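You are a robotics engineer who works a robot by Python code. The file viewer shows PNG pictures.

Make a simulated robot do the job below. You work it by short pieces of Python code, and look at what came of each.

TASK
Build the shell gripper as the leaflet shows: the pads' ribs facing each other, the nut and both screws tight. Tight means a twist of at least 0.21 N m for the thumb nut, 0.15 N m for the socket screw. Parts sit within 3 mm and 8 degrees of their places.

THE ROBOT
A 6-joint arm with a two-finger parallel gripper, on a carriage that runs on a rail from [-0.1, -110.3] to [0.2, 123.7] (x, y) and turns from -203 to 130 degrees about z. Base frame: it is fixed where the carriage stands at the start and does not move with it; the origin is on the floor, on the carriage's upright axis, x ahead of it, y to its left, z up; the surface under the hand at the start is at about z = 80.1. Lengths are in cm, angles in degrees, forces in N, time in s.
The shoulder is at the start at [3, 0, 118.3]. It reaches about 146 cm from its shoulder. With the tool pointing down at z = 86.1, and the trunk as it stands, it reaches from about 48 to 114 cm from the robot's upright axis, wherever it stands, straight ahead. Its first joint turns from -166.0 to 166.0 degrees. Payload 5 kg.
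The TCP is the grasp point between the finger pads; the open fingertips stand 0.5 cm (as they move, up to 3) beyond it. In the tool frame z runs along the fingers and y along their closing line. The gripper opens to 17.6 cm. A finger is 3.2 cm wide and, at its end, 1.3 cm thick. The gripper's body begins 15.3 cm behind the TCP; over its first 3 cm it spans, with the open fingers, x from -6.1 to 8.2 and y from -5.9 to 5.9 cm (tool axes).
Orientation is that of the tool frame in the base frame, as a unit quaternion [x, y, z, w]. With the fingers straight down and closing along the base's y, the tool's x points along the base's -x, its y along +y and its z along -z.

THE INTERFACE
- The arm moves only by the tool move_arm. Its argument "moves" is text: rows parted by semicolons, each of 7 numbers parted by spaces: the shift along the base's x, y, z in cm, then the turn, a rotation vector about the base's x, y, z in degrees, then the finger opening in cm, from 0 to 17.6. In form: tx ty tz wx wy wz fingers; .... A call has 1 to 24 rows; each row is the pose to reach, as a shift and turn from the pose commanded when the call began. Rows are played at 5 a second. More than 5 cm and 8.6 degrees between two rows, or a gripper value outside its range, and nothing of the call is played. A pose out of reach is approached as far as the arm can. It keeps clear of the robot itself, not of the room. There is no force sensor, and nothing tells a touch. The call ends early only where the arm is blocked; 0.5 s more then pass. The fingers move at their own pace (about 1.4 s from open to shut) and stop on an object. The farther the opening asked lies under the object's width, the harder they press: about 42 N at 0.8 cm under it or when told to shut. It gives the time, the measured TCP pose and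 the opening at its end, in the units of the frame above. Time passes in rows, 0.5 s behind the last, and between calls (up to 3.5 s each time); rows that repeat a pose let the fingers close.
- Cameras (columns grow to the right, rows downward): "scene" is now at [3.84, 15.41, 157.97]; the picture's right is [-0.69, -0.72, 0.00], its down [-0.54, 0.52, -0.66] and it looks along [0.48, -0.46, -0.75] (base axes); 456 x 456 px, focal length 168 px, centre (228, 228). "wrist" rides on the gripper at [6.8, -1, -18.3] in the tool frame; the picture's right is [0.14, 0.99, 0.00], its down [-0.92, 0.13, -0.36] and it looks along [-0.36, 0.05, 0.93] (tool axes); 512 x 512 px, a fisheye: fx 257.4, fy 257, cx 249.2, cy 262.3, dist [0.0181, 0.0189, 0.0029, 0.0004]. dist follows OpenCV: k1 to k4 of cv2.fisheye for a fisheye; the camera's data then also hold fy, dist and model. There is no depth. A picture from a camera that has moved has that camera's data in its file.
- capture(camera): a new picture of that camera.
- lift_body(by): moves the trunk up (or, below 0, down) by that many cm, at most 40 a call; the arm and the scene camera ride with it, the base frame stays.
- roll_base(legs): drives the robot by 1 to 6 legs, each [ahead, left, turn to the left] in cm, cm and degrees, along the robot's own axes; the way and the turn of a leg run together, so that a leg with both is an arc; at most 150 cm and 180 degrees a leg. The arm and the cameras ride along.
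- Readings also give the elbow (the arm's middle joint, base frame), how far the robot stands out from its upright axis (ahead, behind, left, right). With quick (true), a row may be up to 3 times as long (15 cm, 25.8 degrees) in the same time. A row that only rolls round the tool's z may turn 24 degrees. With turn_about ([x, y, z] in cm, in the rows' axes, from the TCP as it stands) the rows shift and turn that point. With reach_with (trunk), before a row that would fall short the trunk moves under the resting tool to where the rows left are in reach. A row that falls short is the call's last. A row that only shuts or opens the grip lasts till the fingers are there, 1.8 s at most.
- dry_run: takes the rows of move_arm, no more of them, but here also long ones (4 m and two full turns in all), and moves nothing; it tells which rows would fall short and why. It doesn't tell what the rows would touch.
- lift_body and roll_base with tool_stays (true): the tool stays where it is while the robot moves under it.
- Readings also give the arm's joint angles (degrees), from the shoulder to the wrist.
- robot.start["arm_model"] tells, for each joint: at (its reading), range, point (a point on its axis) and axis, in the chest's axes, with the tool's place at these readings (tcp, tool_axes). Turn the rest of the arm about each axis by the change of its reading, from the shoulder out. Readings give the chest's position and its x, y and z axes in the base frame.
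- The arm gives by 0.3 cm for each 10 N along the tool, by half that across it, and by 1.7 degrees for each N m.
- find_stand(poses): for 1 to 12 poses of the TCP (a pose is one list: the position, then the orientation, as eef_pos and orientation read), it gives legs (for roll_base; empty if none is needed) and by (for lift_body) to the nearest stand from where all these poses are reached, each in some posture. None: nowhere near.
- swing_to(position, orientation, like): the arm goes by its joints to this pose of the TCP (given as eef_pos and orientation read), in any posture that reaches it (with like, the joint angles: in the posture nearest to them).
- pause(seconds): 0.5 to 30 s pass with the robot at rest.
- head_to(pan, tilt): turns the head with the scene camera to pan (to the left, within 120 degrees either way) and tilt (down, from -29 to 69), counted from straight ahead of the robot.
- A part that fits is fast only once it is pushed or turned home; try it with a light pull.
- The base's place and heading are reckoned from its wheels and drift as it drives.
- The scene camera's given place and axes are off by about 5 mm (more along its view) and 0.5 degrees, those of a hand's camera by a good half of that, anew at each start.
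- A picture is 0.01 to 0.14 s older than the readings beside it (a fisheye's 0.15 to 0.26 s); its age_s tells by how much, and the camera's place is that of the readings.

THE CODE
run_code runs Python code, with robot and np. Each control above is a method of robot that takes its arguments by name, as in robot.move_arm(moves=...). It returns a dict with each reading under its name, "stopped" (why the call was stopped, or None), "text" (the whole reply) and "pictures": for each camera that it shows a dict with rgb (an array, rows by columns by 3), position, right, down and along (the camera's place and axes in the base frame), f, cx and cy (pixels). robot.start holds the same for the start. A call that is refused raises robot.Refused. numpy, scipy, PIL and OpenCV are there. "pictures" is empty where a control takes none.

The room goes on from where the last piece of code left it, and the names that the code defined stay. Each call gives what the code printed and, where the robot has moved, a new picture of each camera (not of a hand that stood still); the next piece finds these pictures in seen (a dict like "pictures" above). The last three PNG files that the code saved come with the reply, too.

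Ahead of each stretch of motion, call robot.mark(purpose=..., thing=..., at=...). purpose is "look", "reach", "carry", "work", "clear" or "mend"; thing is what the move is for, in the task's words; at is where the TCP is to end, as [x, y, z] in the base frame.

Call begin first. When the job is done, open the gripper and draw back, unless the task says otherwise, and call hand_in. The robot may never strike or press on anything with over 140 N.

Request:
begin()

```text
The code runs in /workdir/runs/start0.
time: 0.0
eef_pos: [52.2, -45.45, 110.29]
orientation: [0.0, 1.0, 0.0, 0.0]
finger_gap: 17.59
joint angles: [42.8, 25.3, 0.0, 112.1, 0.0, 42.7, -42.8]
elbow: [26.36, -21.72, 175.15]
trunk travel left (down, up): [-15.0, 20.0]
robot x, y, heading: [0.23, -0.2, -0.0]
stands out: [59.4, 24.7, 146.7, 133.4]
chest position: [0.09, -0.16, 118.33]
chest axes: [[1.0, 0.0, 0.0], [0.0, 1.0, 0.0], [0.0, 0.0, 1.0]]
head pan, tilt: [-43.8, 48.4]
at 0 s; pictures: scene, wrist
```

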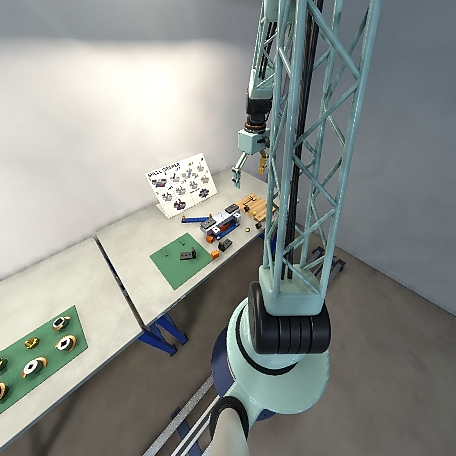

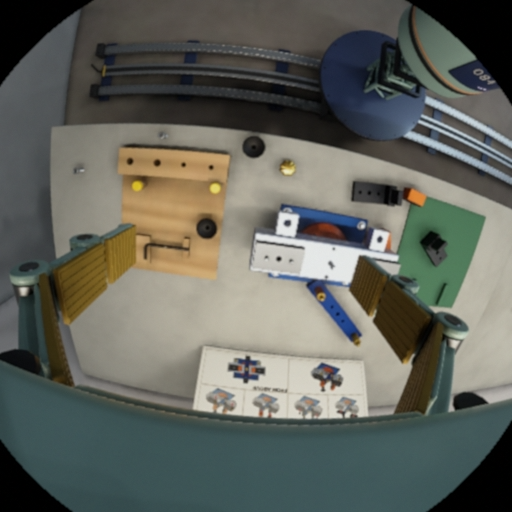

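```python
from PIL import Image
import json
print(robot.start.keys())
print(robot.start['text'])
print(robot.start['arm_model'])
for k,v in robot.start['pictures'].items():
    print(k,{a:b for a,b in v.items() if a!='rgb'})
S=robot.start['pictures']
def up(rgb,box,scale,name):
    im=Image.fromarray(rgb).crop(box)
    im=im.resize((int(im.width*scale),int(im.height*scale)),Image.BICUBIC)
    im.save(name)
up(S['scene']['rgb'],(130,130,290,300),6,'a.png')
up(S['wrist']['rgb'],(40,100,500,430),3,'b.png')
```

```text
dict_keys(['stopped', 'text', 'time', 'eef_pos', 'orientation', 'finger_gap', 'joint angles', 'elbow', 'trunk travel left (down, up)', 'robot x, y, heading', 'stands out', 'chest position', 'chest axes', 'head pan, tilt', 'pictures', 'arm_model'])
time: 0.0
eef_pos: [52.2, -45.45, 110.29]
orientation: [0.0, 1.0, 0.0, 0.0]
finger_gap: 17.59
joint angles: [42.8, 25.3, 0.0, 112.1, 0.0, 42.7, -42.8]
elbow: [26.36, -21.72, 175.15]
trunk travel left (down, up): [-15.0, 20.0]
robot x, y, heading: [0.23, -0.2, -0.0]
stands out: [59.4, 24.7, 146.7, 133.4]
chest position: [0.09, -0.16, 118.33]
chest axes: [[1.0, 0.0, 0.0], [0.0, 1.0, 0.0], [0.0, 0.0, 1.0]]
head pan, tilt: [-43.8, 48.4]
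{'at': [42.77, 25.26, 0.0, 112.05, -0.01, 42.69, -42.77], 'range': [[-164.0, 164.0], [-84.0, 118.0], [0.0, 0.0], [2.0, 147.0], [-164.0, 164.0], [-115.0, 115.0], [-172.0, 172.0]], 'point': [[3.0, 0.0, -17.8], [3.0, 0.0, 0.0], [9.1, -5.65, 17.62], [26.33, -21.59, 56.83], [36.25, -30.77, 48.82], [52.17, -45.5, 25.31], [52.17, -45.5, 18.31]], 'axis': [[0.0, 0.0, -1.0], [0.6791, 0.734, 0.0], [0.0, 0.0, 0.0], [0.6791, 0.734, 0.0], [0.4977, -0.4605, -0.735], [0.679, 0.7341, -0.0001], [0.0, -0.0001, -1.0]], 'slides': [False, False, False, False, False, False, False], 'tcp': [52.17, -45.5, -7.99], 'tool_axes': [[-1.0, 0.0, 0.0], [0.0, 1.0, -0.0001], [0.0, -0.0001, -1.0]]}
scene {'position': array([  3.84,  15.41, 157.97]), 'right': array([-0.6918, -0.722 ,  0.    ]), 'down': array([-0.5397,  0.5171, -0.6643]), 'along': array([ 0.4796, -0.4596, -0.7475]), 'f': 168.0, 'cx': 228.0, 'cy': 228.0, 'age_s': 0.019}
wrist {'position': array([ 45.33, -46.5 , 128.49]), 'right': array([-1.393e-01,  9.903e-01,  1.000e-04]), 'down': array([0.9228, 0.1298, 0.3627]), 'along': array([ 0.3592,  0.0506, -0.9319]), 'f': 257.4, 'cx': 249.2, 'cy': 262.3, 'fy': 257.0, 'dist': array([0.0181, 0.0189, 0.0029, 0.0004]), 'model': 'fisheye', 'age_s': 0.223}
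at 0 s; pictures: a.png, b.png
```

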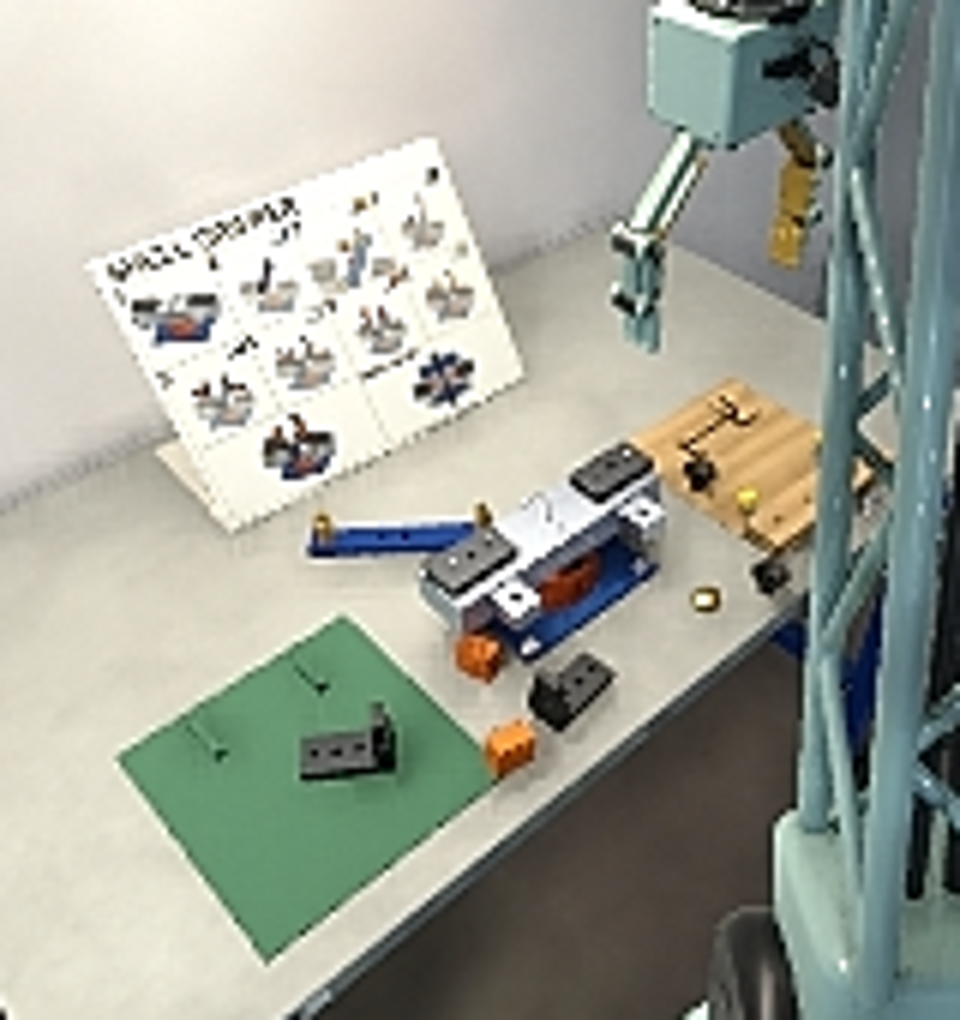

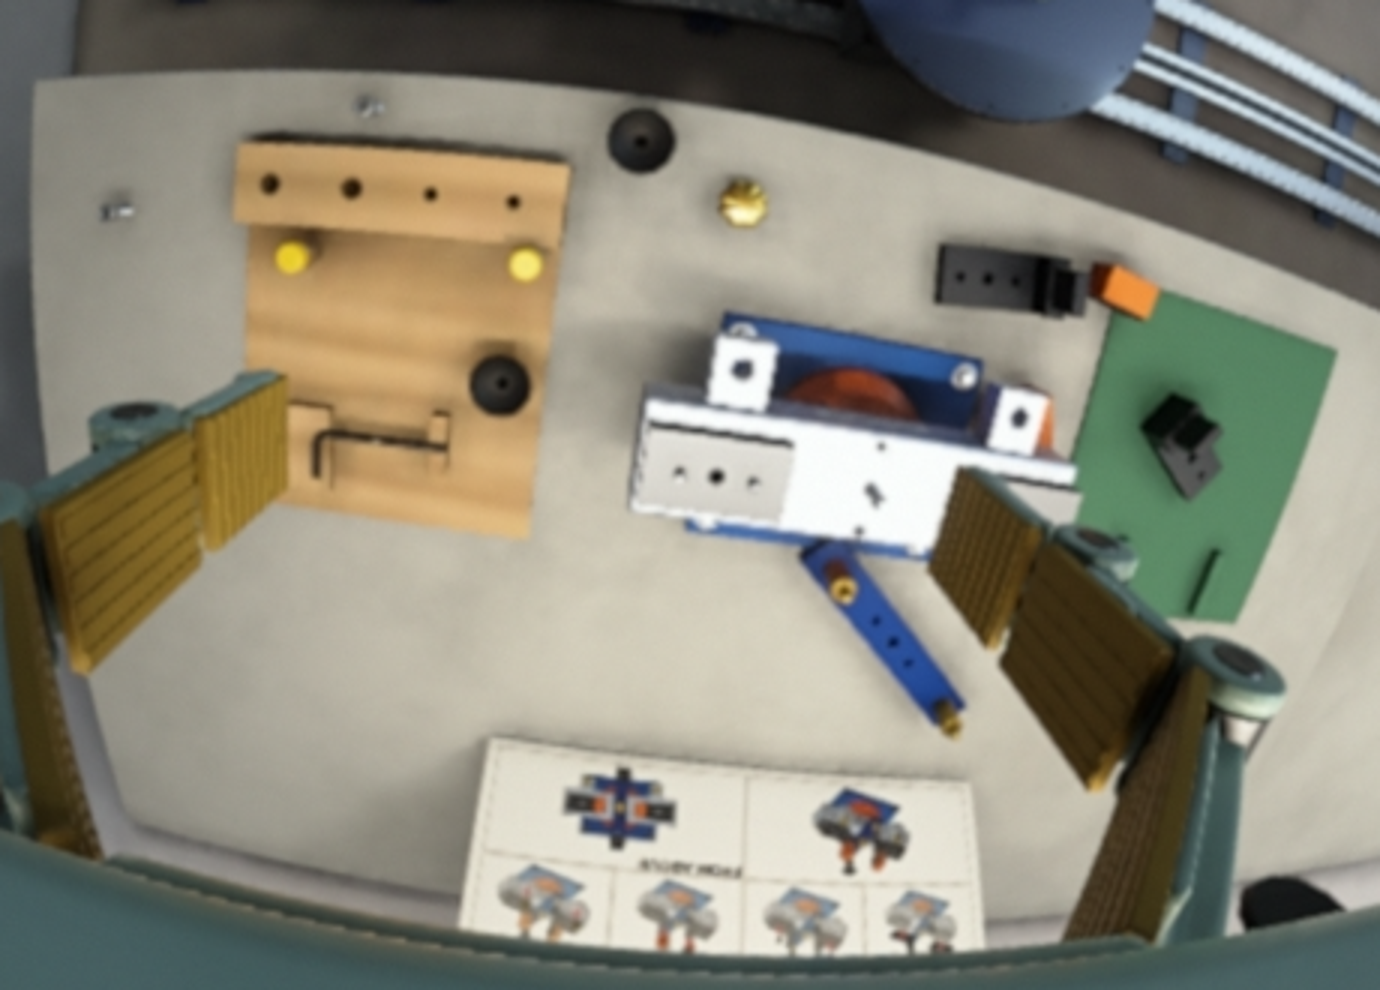

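```python
import cv2
from scipy.spatial.transform import Rotation as R
np.set_printoptions(precision=2,suppress=True,linewidth=160)
def ray(p,u,v):
    if p.get('model')=='fisheye':
        x=(u-p['cx'])/p['f']; y=(v-p['cy'])/p['fy']
        td=np.hypot(x,y); k=p['dist']; t=td
        for i in range(20):
            f=t*(1+k[0]*t**2+k[1]*t**4+k[2]*t**6+k[3]*t**8)-td
            d=1+3*k[0]*t**2+5*k[1]*t**4+7*k[2]*t**6+9*k[3]*t**8
            t-=f/d
        s=np.sin(t)/max(td,1e-9)
        d=np.array([x*s,y*s,np.cos(t)])
    else:
        d=np.array([(u-p['cx'])/p['f'],(v-p['cy'])/p['f'],1.]); d/=np.linalg.norm(d)
    return d[0]*np.array(p['right'])+d[1]*np.array(p['down'])+d[2]*np.array(p['along'])
def onz(p,u,v,z):
    d=ray(p,u,v); o=np.array(p['position']); return o+d*(z-o[2])/d[2]
def proj(p,P):
    P=np.asarray(P,float); Q=P-np.array(p['position'])
    x=Q@np.array(p['right']); y=Q@np.array(p['down']); z=Q@np.array(p['along'])
    if p.get('model')=='fisheye':
        r=np.hypot(x,y); t=np.arctan2(r,z); k=p['dist']
        td=t*(1+k[0]*t**2+k[1]*t**4+k[2]*t**6+k[3]*t**8)
        s=td/np.maximum(r,1e-9)
        return np.stack([p['cx']+p['f']*x*s,p['cy']+p['fy']*y*s],-1)
    return np.stack([p['cx']+p['f']*x/z,p['cy']+p['f']*y/z],-1)
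def tri(obs):
    A=np.zeros((3,3)); b=np.zeros(3)
    for p,u,v in obs:
        d=ray(p,u,v); M=np.eye(3)-np.outer(d,d); A+=M; b+=M@np.array(p['position'])
    X=np.linalg.solve(A,b)
    return X,[np.round(proj(p,X)-[u,v],1) for p,u,v in obs]
sc=S['scene']; wr=S['wrist']
def s6(x,y): return (130+x/6-0.5,130+y/6-0.5)
def w3(x,y): return (40+x/3-0.5,100+y/3-0.5)
print('leaflet BL',tri([(sc,*s6(233,530)),(wr,*w3(968,783))]))
print('leaflet BR',tri([(sc,*s6(524,378)),(wr,*w3(490,738))]))
print('mat',tri([(sc,*s6(120,757)),(wr,*w3(1237,622))]))
print('mat',tri([(sc,*s6(268,962)),(wr,*w3(1336,352))]))
print('nut',tri([(sc,*s6(706,598)),(wr,*w3(743,203))]))
print('knob1',tri([(sc,*s6(770,573)),(wr,*w3(641,142))]))
print('knob2',tri([(sc,*s6(698,470)),(wr,*w3(500,384))]))
print('post',tri([(sc,*s6(322,520)),(wr,*w3(951,728))]))
print('post',tri([(sc,*s6(483,510)),(wr,*w3(844,592))]))
print('white',tri([(sc,*s6(517,598)),(wr,*w3(1020,418))]))
print('white',tri([(sc,*s6(643,512)),(wr,*w3(743,370))]))
print('slide',tri([(sc,*s6(612,470)),(wr,*w3(716,477))]))
print('orange',tri([(sc,*s6(510,738)),(wr,*w3(1128,292))]))
for n,(x,y) in dict(TL=(84,262),TR=(432,138)).items():
    for z in (100,105,110): print(n,onz(sc,*s6(x,y),z))
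```

```text
leaflet BL (array([ 87.1 , -10.24,  80.69]), [array([-0.3, -0.4]), array([-0.1, -1.1])])
leaflet BR (array([ 87.14, -52.12,  79.42]), [array([-0.3, -0.4]), array([-0.1, -1.5])])
mat (array([68.53, 12.14, 80.86]), [array([-0.5, -0.4]), array([-0.2, -1.2])])
mat (array([43.33, 12.53, 80.52]), [array([-0.4, -0.2]), array([-0.2, -0.9])])
nut (array([ 44.4 , -39.68,  81.04]), [array([0.1, 0. ]), array([0.1, 0.2])])
knob1 (array([ 41.72, -46.31,  81.93]), [array([0., 0.]), array([-0.,  0.])])
knob2 (array([ 57.57, -52.92,  81.73]), [array([0.1, 0. ]), array([0.1, 0.2])])
post (array([ 78.45, -16.66,  83.98]), [array([-0.3, -0.4]), array([-0.2, -1.4])])
post (array([ 67.09, -29.21,  84.9 ]), [array([-0.4, -0.3]), array([-0.3, -1.6])])
white (array([ 53.13, -22.11,  87.89]), [array([-0.3, -0.2]), array([-0.3, -1.1])])
white (array([ 53.33, -39.12,  87.36]), [array([-0.2, -0.1]), array([-0.2, -0.6])])
slide (array([ 58.86, -39.9 ,  89.12]), [array([-0.5, -0.3]), array([-0.5, -1.9])])
orange (array([ 44.24, -13.38,  83.38]), [array([-0.1, -0.1]), array([-0.1, -0.3])])
TL [113.48 -13.56 100.  ]
TL [104.03 -11.06 105.  ]
TL [ 94.57  -8.56 110.  ]
TR [111.17 -59.23 100.  ]
TR [101.92 -52.8  105.  ]
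TR [ 92.66 -46.36 110.  ]
at 0 s; pictures: none, as the robot has not moved
```

```python
from scipy.spatial.transform import Slerp
class St: pass
C=St(); C.p=np.array(robot.start['eef_pos'],float); C.R=R.from_quat(robot.start['orientation']); C.f=17.6; C.last=robot.start
R0=R.from_quat([0,1,0,0])
PICS={}
def ori(yaw=0,tilt=0,roll=0):
    # yaw about base z of the tool-down pose; tilt>0 points the fingers to the side away from the camera
    return R.from_euler('z',yaw,degrees=True)*R.from_euler('y',-tilt,degrees=True)*R.from_euler('x',roll,degrees=True)*R0
def rows_for(wps,step=4.5,astep=8.0):
    rows=[]; p,Rr,f=C.p.copy(),C.R,C.f
    for w in wps:
        p1=np.array(w[0],float) if w[0] is not None else p
        R1=w[1] if len(w)>1 and w[1] is not None else Rr
        f1=w[2] if len(w)>2 and w[2] is not None else f
        st=w[3] if len(w)>3 and w[3] is not None else step
        ast=w[4] if len(w)>4 else astep
        dR=(R1*Rr.inv()).as_rotvec()
        n=int(max(1,np.ceil(np.linalg.norm(p1-p)/st-1e-6),np.ceil(np.degrees(np.linalg.norm(dR))/ast-1e-6)))
        for i in range(1,n+1):
            t=i/n
            rows.append((p+(p1-p)*t,R.from_rotvec(dR*t)*Rr,f+(f1-f)*t))
        p,Rr,f=p1,R1,f1
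    return rows
def fmt(rows):
    return '; '.join(' '.join('%.3f'%x for x in list(p-C.p)+list(np.degrees((Rr*C.R.inv()).as_rotvec()))+[f]) for p,Rr,f in rows)
def report(r):
    Rm=R.from_quat(r['orientation'])
    print('t',r['time'],'pos',r['eef_pos'],'err',np.array(r['eef_pos'])-C.p,'rot err',np.degrees((Rm*C.R.inv()).as_rotvec()),'gap',r['finger_gap'],'J',r['joint angles'],'stopped',r['stopped'])
def play(rows,**kw):
    r=None
    while rows:
        ch,rows=rows[:24],rows[24:]
        r=robot.move_arm(moves=fmt(ch),**kw); C.last=r
        C.p,C.R,C.f=ch[-1]
        if r['stopped']:
            report(r); print(r['text']); 
            C.p=np.array(r['eef_pos'],float); C.R=R.from_quat(r['orientation'])
            raise RuntimeError('stopped')
    report(r); return r
def go(*wps,step=4.5,astep=8.0,**kw):
    return play(rows_for(wps,step,astep),**kw)
def dry(*wps):
    r=robot.dry_run(moves=fmt(rows_for(wps,400,170))); print(r['text'])
def snap(name,cam='wrist'):
    p=robot.capture(camera=cam)['pictures'][cam]; 
    p['tcp']=np.array(C.last['eef_pos']); p['q']=np.array(C.last['orientation']); p['gap']=C.last['finger_gap']
    PICS[name]=p; return p
PICS['w0']=wr; PICS['s0']=sc
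dry(([76,-31,107],ori(0,34)),([92,-31,105.5],ori(0,66)))
```

```text
every row is in reach
at 0 s; pictures: scene, wrist
```

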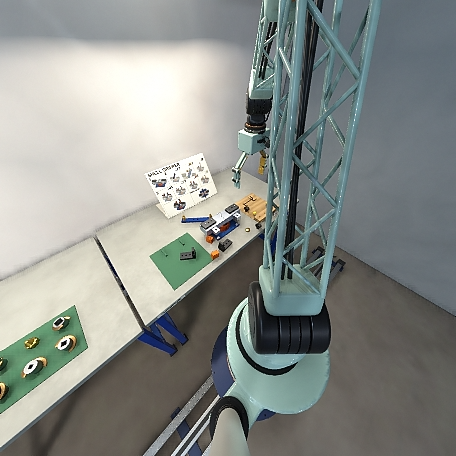

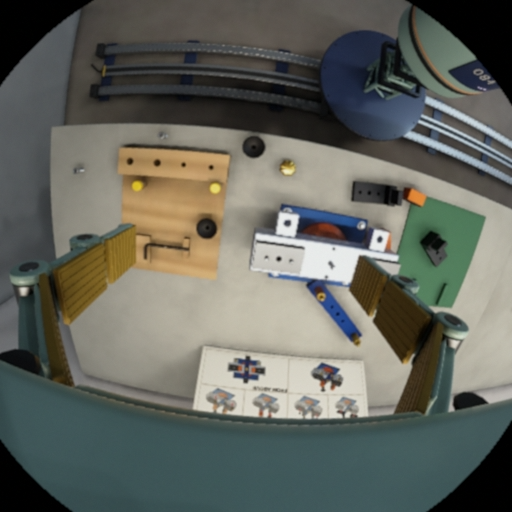

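```python
robot.mark(purpose='look',thing='leaflet',at=[88,-31,99])
go(([70,-30,99],ori(0,16)))
p=snap('w1')
go(([88,-31,99],ori(0,48)))
p2=snap('w2')
up(p['rgb'],(40,40,512,420),3,'a.png')
im=Image.fromarray(p2['rgb']).rotate(180).resize((1536,1536),Image.BICUBIC).crop((100,250,1450,1400)); im.save('b.png')
```

```text
t 1.7 pos [69.93, -30.22, 98.92] err [-0.07 -0.22 -0.08] rot err [-0.2   0.37 -0.26] gap 17.59 J [27.4, 33.0, 0.0, 118.9, 26.3, 15.7, -51.8] stopped None
t 4.0 pos [88.01, -31.17, 99.18] err [ 0.01 -0.17  0.18] rot err [-0.06  0.56 -0.15] gap 17.59 J [27.3, 41.7, 0.0, 116.9, 137.5, 29.8, -160.6] stopped None
at 4 s; pictures: scene, wrist, a.png, b.png
```

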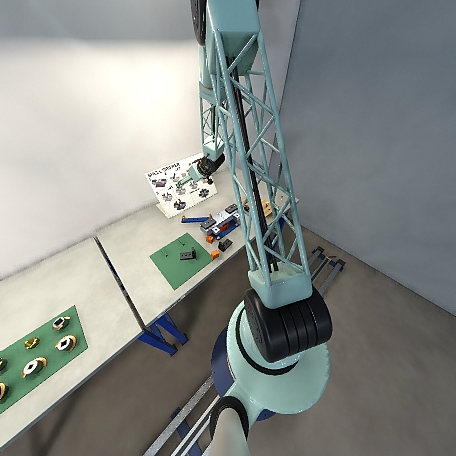

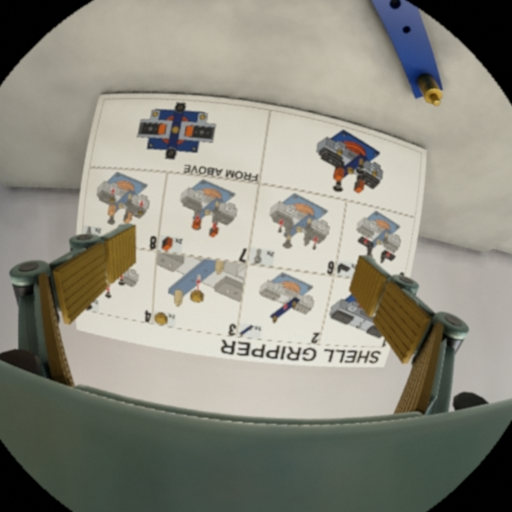

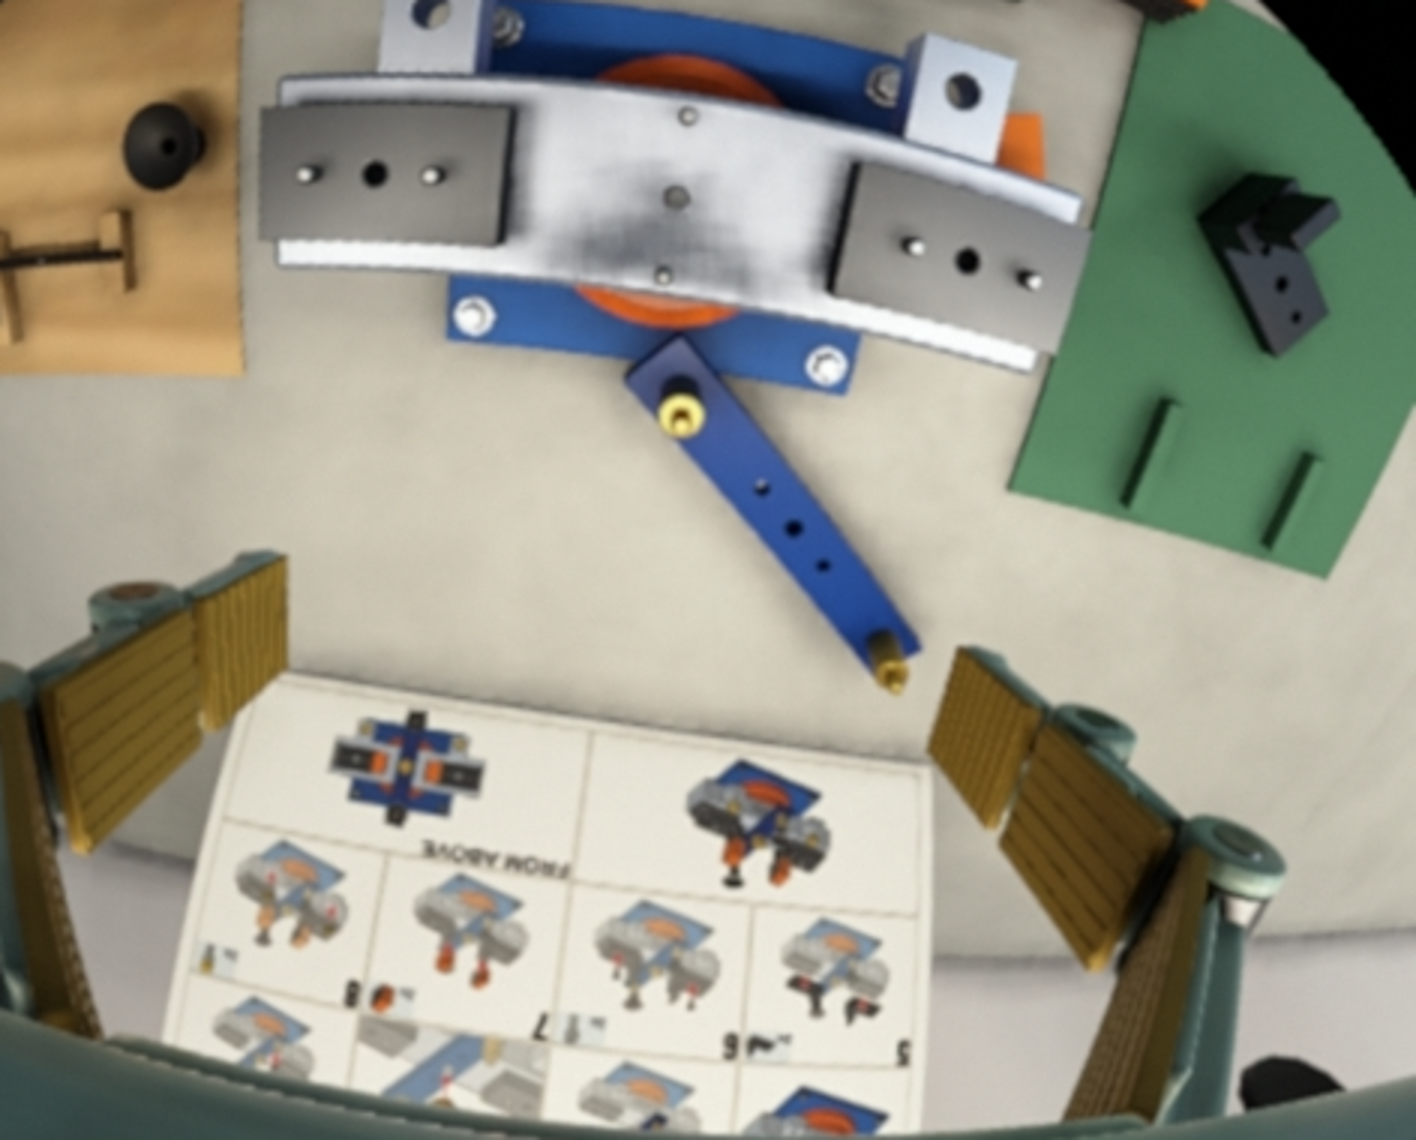

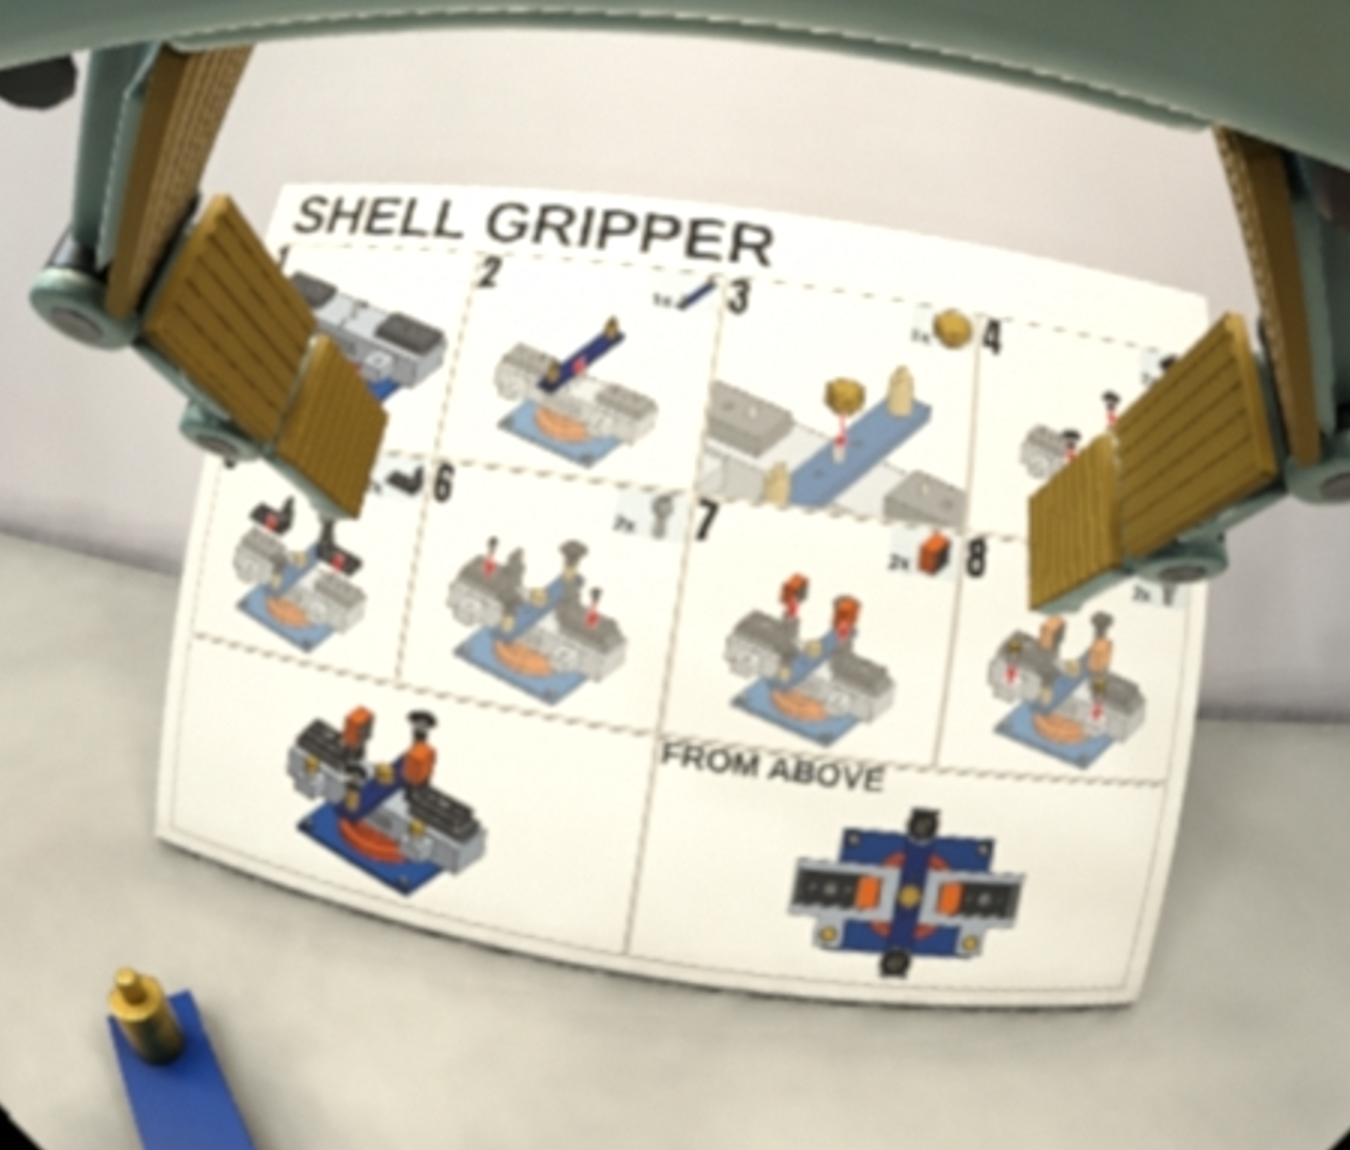

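```python
def rect(p,O,U,V,w,h,res):
    # plane picture: O top-left, U right, V down; res px per cm
    a,b=np.meshgrid((np.arange(int(w*res))+.5)/res,(np.arange(int(h*res))+.5)/res)
    P=np.array(O,float)+a[...,None]*np.array(U,float)+b[...,None]*np.array(V,float)
    uv=proj(p,P).astype(np.float32)
    return cv2.remap(p['rgb'],uv[...,0],uv[...,1],cv2.INTER_CUBIC)
def b3(x,y): return (511-((x+100)/3-0.5),511-((y+250)/3-0.5))
def a3(x,y): return (40+x/3-0.5,40+y/3-0.5)
w1,w2=PICS['w1'],PICS['w2']
BL=tri([(w2,*b3(157,835)),(w1,*a3(932,765)),(wr,*w3(968,783))]);BR=tri([(w2,*b3(1133,1003)),(w1,*a3(280,672)),(wr,*w3(490,738))])
TL=tri([(w2,*b3(283,184)),(sc,*s6(84,262))]);TR=tri([(w2,*b3(1206,297)),(sc,*s6(432,138))])
print(BL,BR,TL,TR,sep='\n')
U=BR[0]-BL[0]; U/=np.linalg.norm(U); V=BL[0]-TL[0]; V-=U*(V@U); print(np.linalg.norm(V)); V/=np.linalg.norm(V)
LO=TL[0]
Image.fromarray(rect(w2,LO,U,V,42,30,36)).save('a.png')
Image.fromarray(rect(w1,LO,U,V,42,30,30)).save('b.png')
```

```text
(array([ 87.38, -10.  ,  81.03]), [array([0. , 1.3]), array([-1.2, -1.7]), array([0.7, 0.5])])
(array([ 87.38, -51.52,  79.81]), [array([5.1, 2.8]), array([-5.6, -3.1]), array([2. , 0.5])])
(array([101.5 , -10.5 , 106.57]), [array([ 1.1, -1.4]), array([ 0. , -0.4])])
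(array([ 98.95, -50.7 , 106.59]), [array([-0.3,  0.1]), array([-0.,  0.])])
29.18139803781529
at 4 s; pictures: a.png, b.png
```

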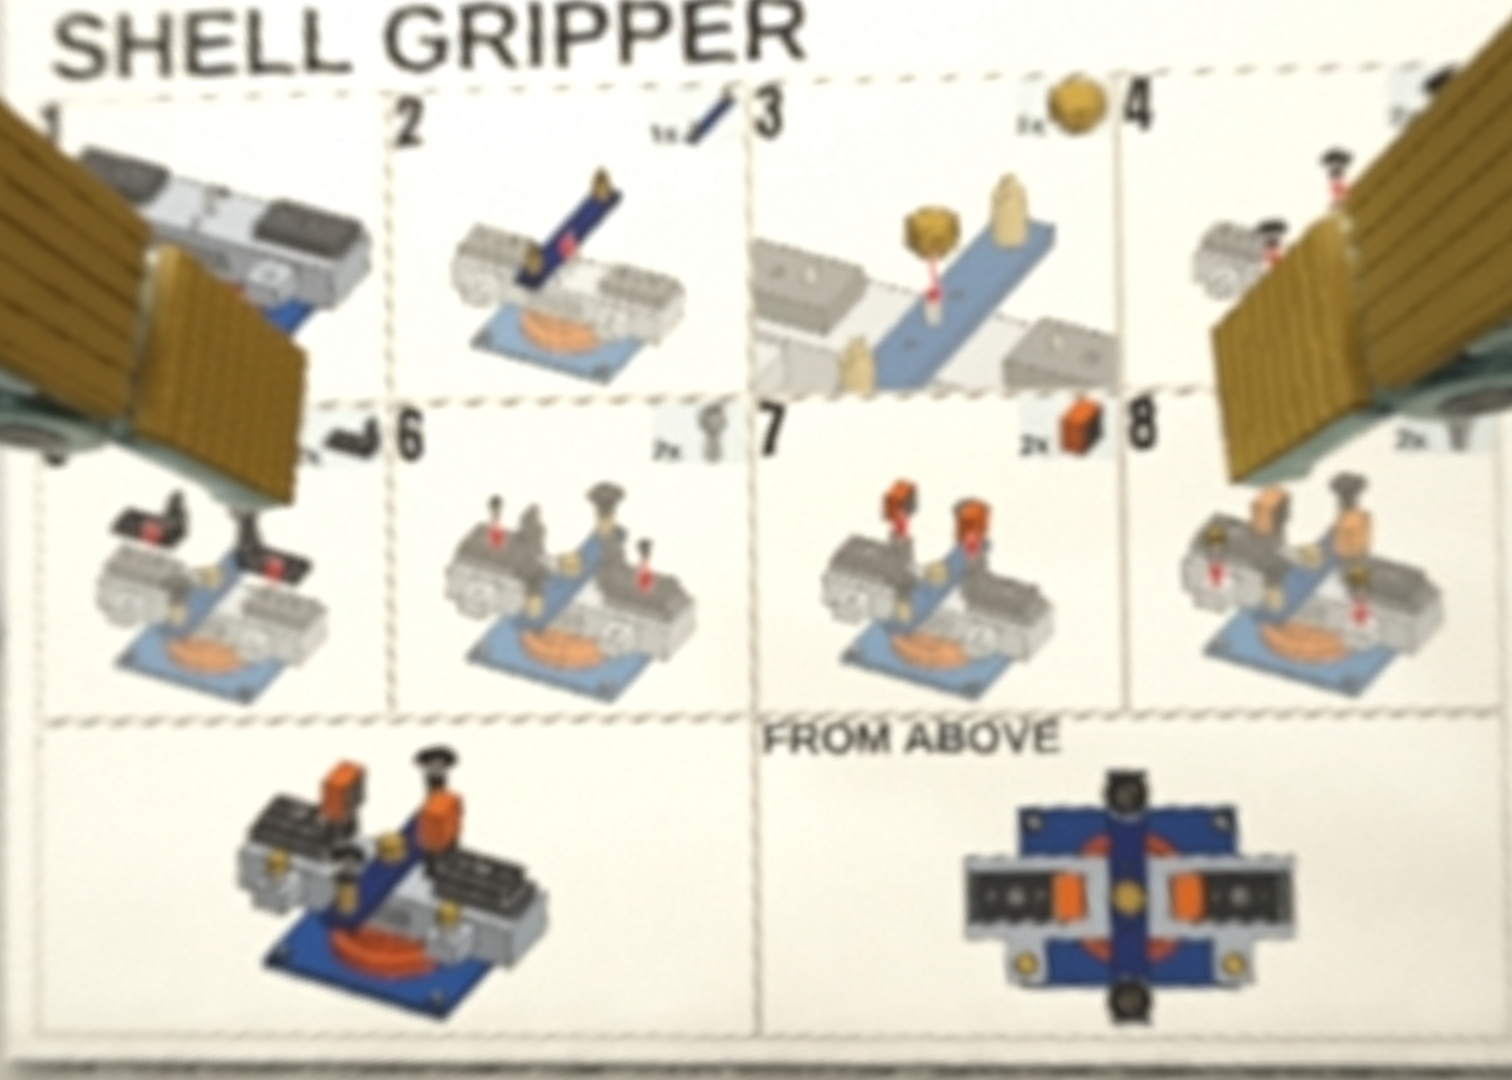

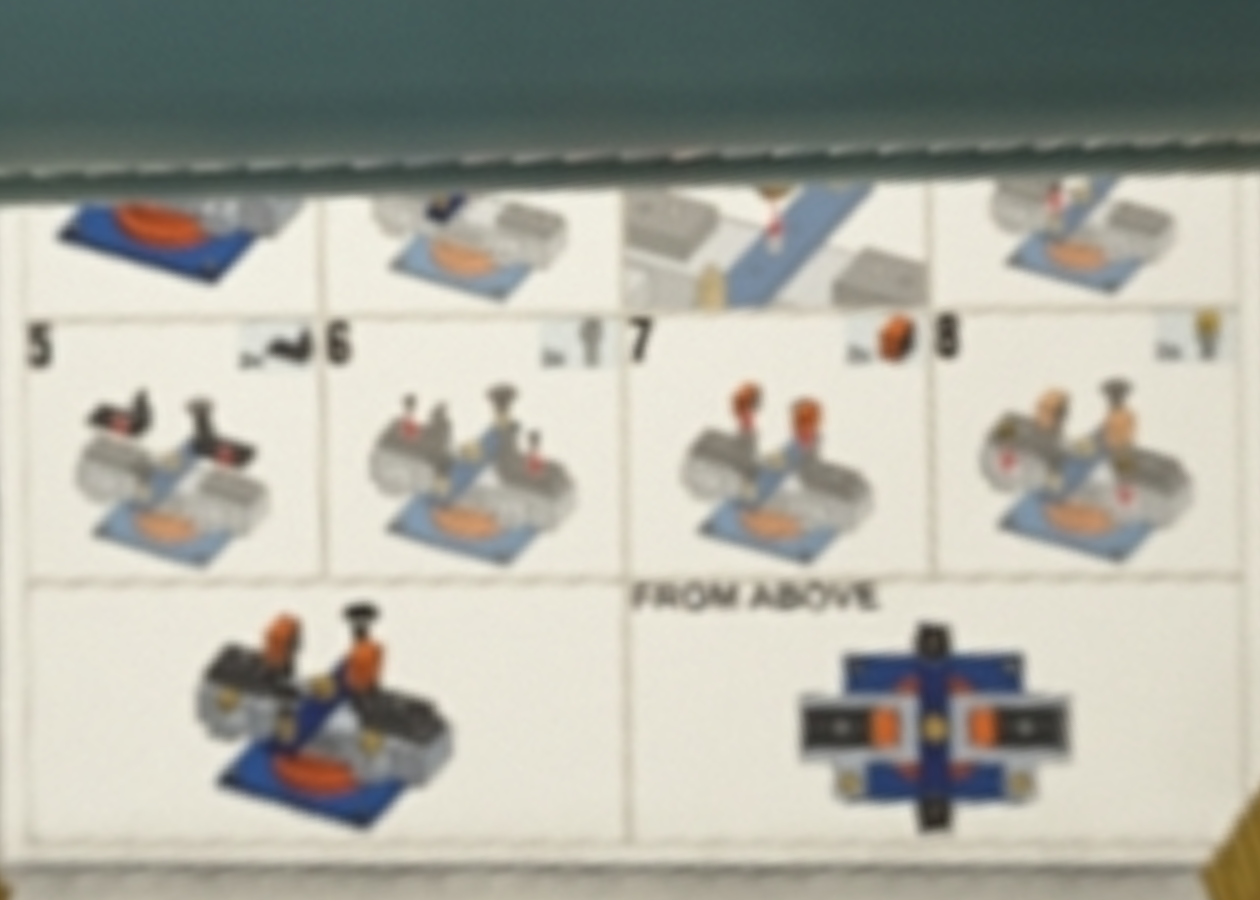

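```python
PICS['w0']['tcp']=np.array(robot.start['eef_pos']); PICS['w0']['q']=np.array(robot.start['orientation']); PICS['w0']['gap']=17.59
for k in ('w0','w1','w2'):
    p=PICS[k]; Rt=R.from_quat(p['q'])
    print(k,p['q'],np.round(Rt.inv().apply(p['position']-p['tcp']),3).tolist(),[np.round(Rt.inv().apply(p[a]),4).tolist() for a in ('right','down','along')],p['age_s'])
def crop(p,u0,v0,u1,v1,s,name=None,grid=10,gamma=1.0,marks=None):
    im=p['rgb'][v0:v1,u0:u1]
    if gamma!=1: im=(255*(im/255.)**gamma).astype(np.uint8)
    im=cv2.resize(im,None,fx=s,fy=s,interpolation=cv2.INTER_CUBIC).copy()
    for u in range((u0//grid+1)*grid,u1,grid):
        x=int((u-u0+.5)*s); cv2.line(im,(x,0),(x,8),(255,0,0),1); cv2.putText(im,str(u),(x-12,20),0,0.4,(255,0,0),1)
    for v in range((v0//grid+1)*grid,v1,grid):
        y=int((v-v0+.5)*s); cv2.line(im,(0,y),(8,y),(255,0,0),1); cv2.putText(im,str(v),(10,y+4),0,0.4,(255,0,0),1)
    if marks is not None:
        for (u,v) in marks:
            cv2.drawMarker(im,(int(round((u-u0+.5)*s)),int(round((v-v0+.5)*s))),(0,255,0),cv2.MARKER_CROSS,9,1)
    if name: Image.fromarray(im).save(name)
    return im
a=crop(w1,40,200,160,330,7); b=crop(w1,330,230,450,360,7)
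Image.fromarray(np.hstack([a,b])).save('a.png')
crop(wr,60,115,310,290,6,'b.png',gamma=0.8)
crop(wr,330,165,490,315,8,'c.png',gamma=0.6)
```

```text
w0 [0. 1. 0. 0.] [6.87, -1.05, -18.2] [[0.1393, 0.9903, -0.0001], [-0.9228, 0.1298, -0.3627], [-0.3592, 0.0506, 0.9319]] 0.223
w1 [ 0.    0.99 -0.    0.14] [6.918, -0.946, -18.276] [[0.1376, 0.9904, -0.0006], [-0.9237, 0.1282, -0.361], [-0.3575, 0.0502, 0.9325]] 0.198
w2 [ 0.    0.92 -0.    0.4 ] [6.929, -1.025, -18.262] [[0.1368, 0.9906, 0.0], [-0.9225, 0.1274, -0.3643], [-0.3609, 0.0497, 0.9312]] 0.199
at 4 s; pictures: a.png, b.png, c.png
```

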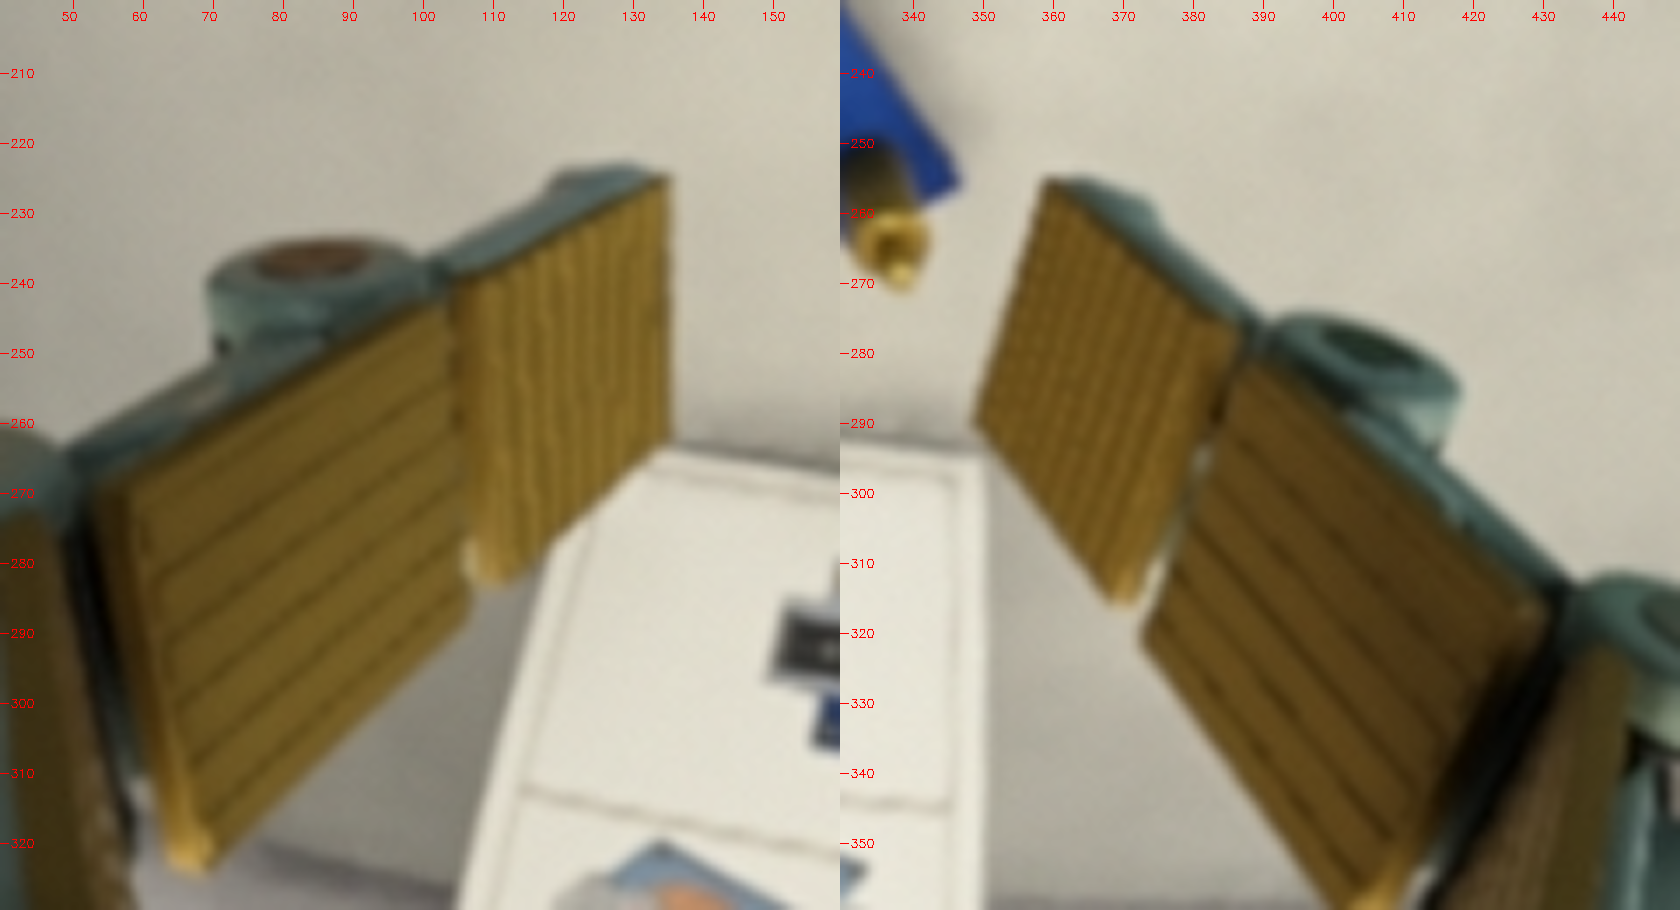

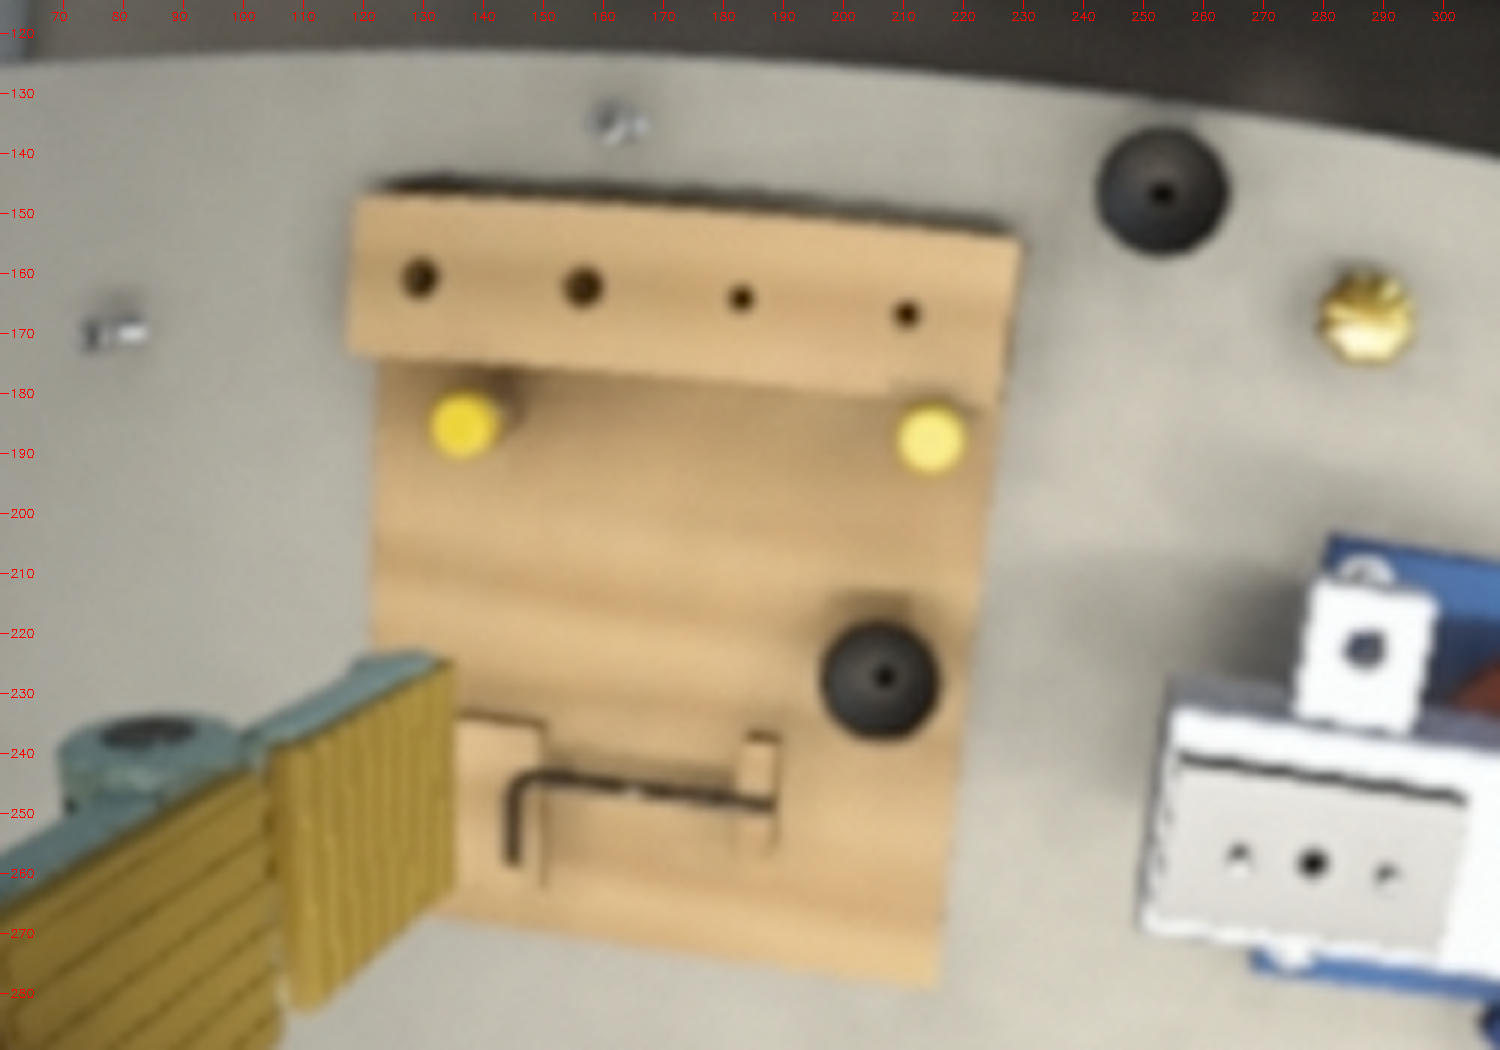

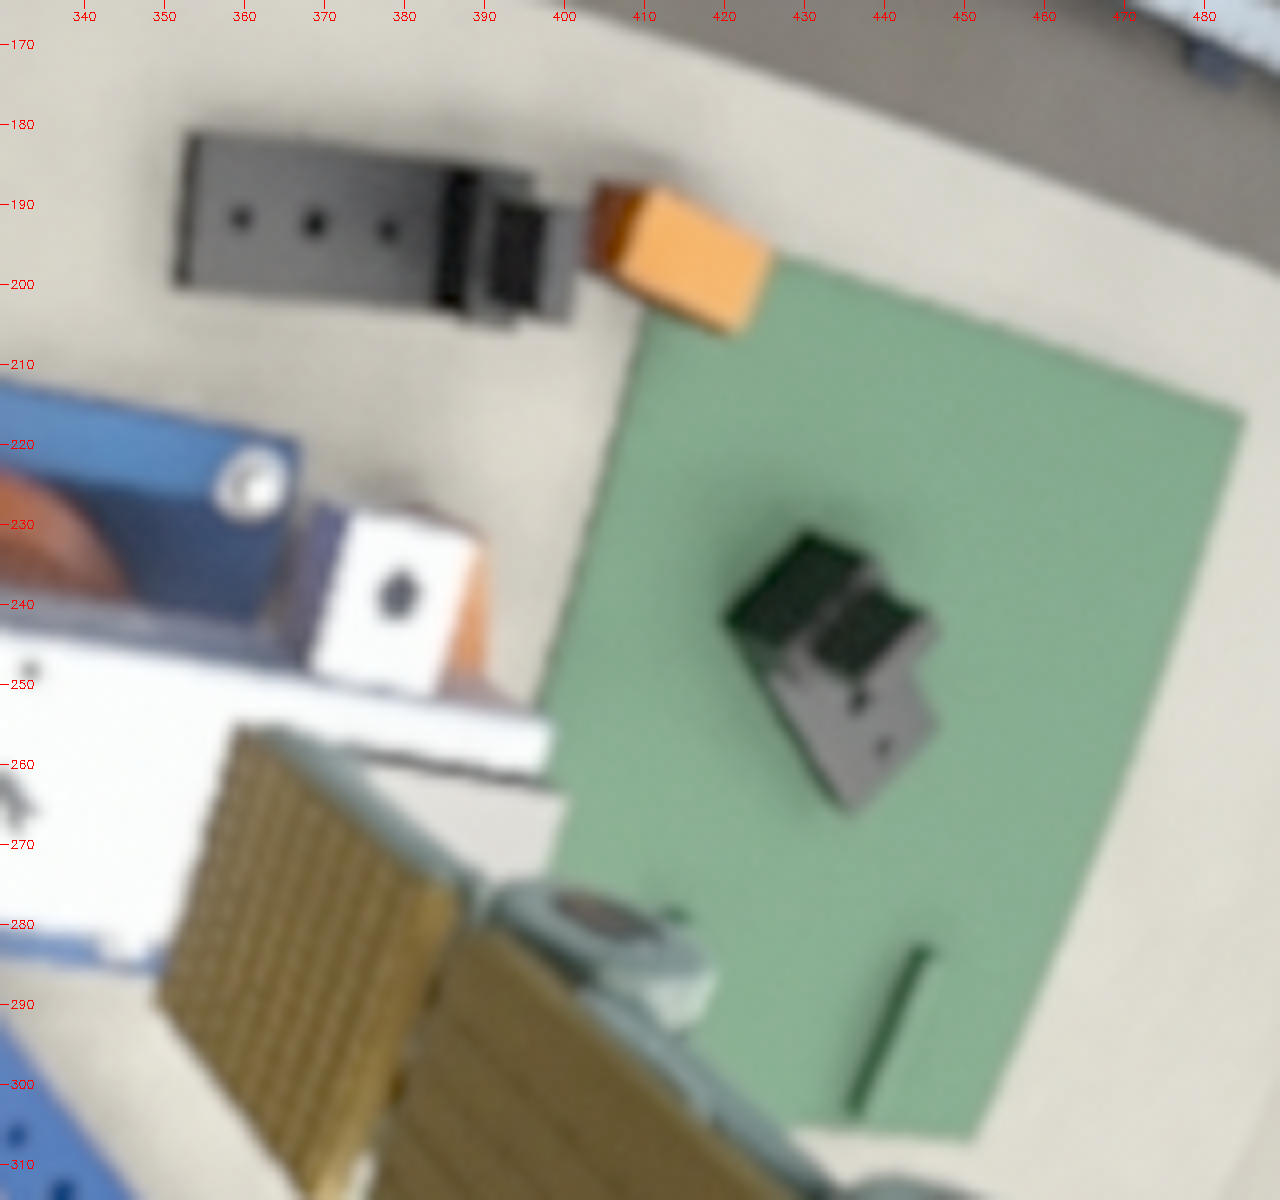

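```python
np.set_printoptions(precision=3,suppress=True,linewidth=170)
print(C.last['text'])
print(w1['q'],w2['q'],w1['position'],w2['position'])
def toolcam(p=None):
    d=dict(wr); d['position']=np.array([6.85,-1.0,-18.25]); d['right']=np.array([0.1393,0.9903,0.]); d['down']=np.array([-0.9228,0.1298,-0.3627]); d['along']=np.array([-0.3592,0.0506,0.9319]); return d
tc=toolcam()
def ony(p,u,v,y):
    d=ray(p,u,v); o=np.array(p['position']); return o+d*(y-o[1])/d[1]
for uv in [(135.2,224.7),(135.5,262.5),(110,239),(112,283),(104,243),(107,286),(58,269),(70,322)]: print(ony(tc,*uv,-8.795))
for uv in [(358.8,255.2),(348.6,289.8),(382,275),(367.5,314.5),(390,281),(372.5,321),(427,317)]: print(ony(tc,*uv,8.795))
crop(w1,110,35,420,180,5,'a.png')
crop(w1,235,140,365,280,8,'b.png',gamma=0.7)
crop(wr,245,195,405,350,8,'c.png',gamma=1.0)
```

```text
time: 4.0
eef_pos: [88.01, -31.17, 99.18]
orientation: [0.001, 0.915, -0.001, 0.402]
finger_gap: 17.59
joint angles: [27.3, 41.7, 0.0, 116.9, 137.5, 29.8, -160.6]
elbow: [44.52, -21.28, 163.72]
joints allow a turn about the tool's z of: [330.0, -10.0]
trunk travel left (down, up): [-15.0, 20.0]
robot x, y, heading: [0.23, -0.2, -0.0]
stands out: [89.4, 24.7, 146.7, 133.4]
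chest position: [0.12, -0.17, 118.33]
chest axes: [[1.0, 0.0, -0.0003], [0.0, 1.0, 0.0001], [0.0003, -0.0001, 1.0]]
head pan, tilt: [-43.8, 48.4]
[ 0.002  0.991 -0.002  0.136] [ 0.001  0.915 -0.001  0.402] [ 58.34 -31.06 114.66] [ 69.87 -32.14 106.43]
[ 1.887 -8.795 -0.755]
[-1.136 -8.795 -0.766]
[ 1.923 -8.795 -4.622]
[-1.004 -8.795 -4.731]
[ 1.902 -8.795 -5.365]
[-0.887 -8.795 -5.405]
[ 2.054 -8.795 -9.65 ]
[-0.855 -8.795 -9.525]
[1.512 8.795 0.435]
[-1.659  8.795  0.398]
[ 1.591  8.795 -3.735]
[-1.573  8.795 -3.703]
[ 1.668  8.795 -4.853]
[-1.544  8.795 -4.601]
[ 1.644  8.795 -9.124]
at 4 s; pictures: a.png, b.png, c.png
```

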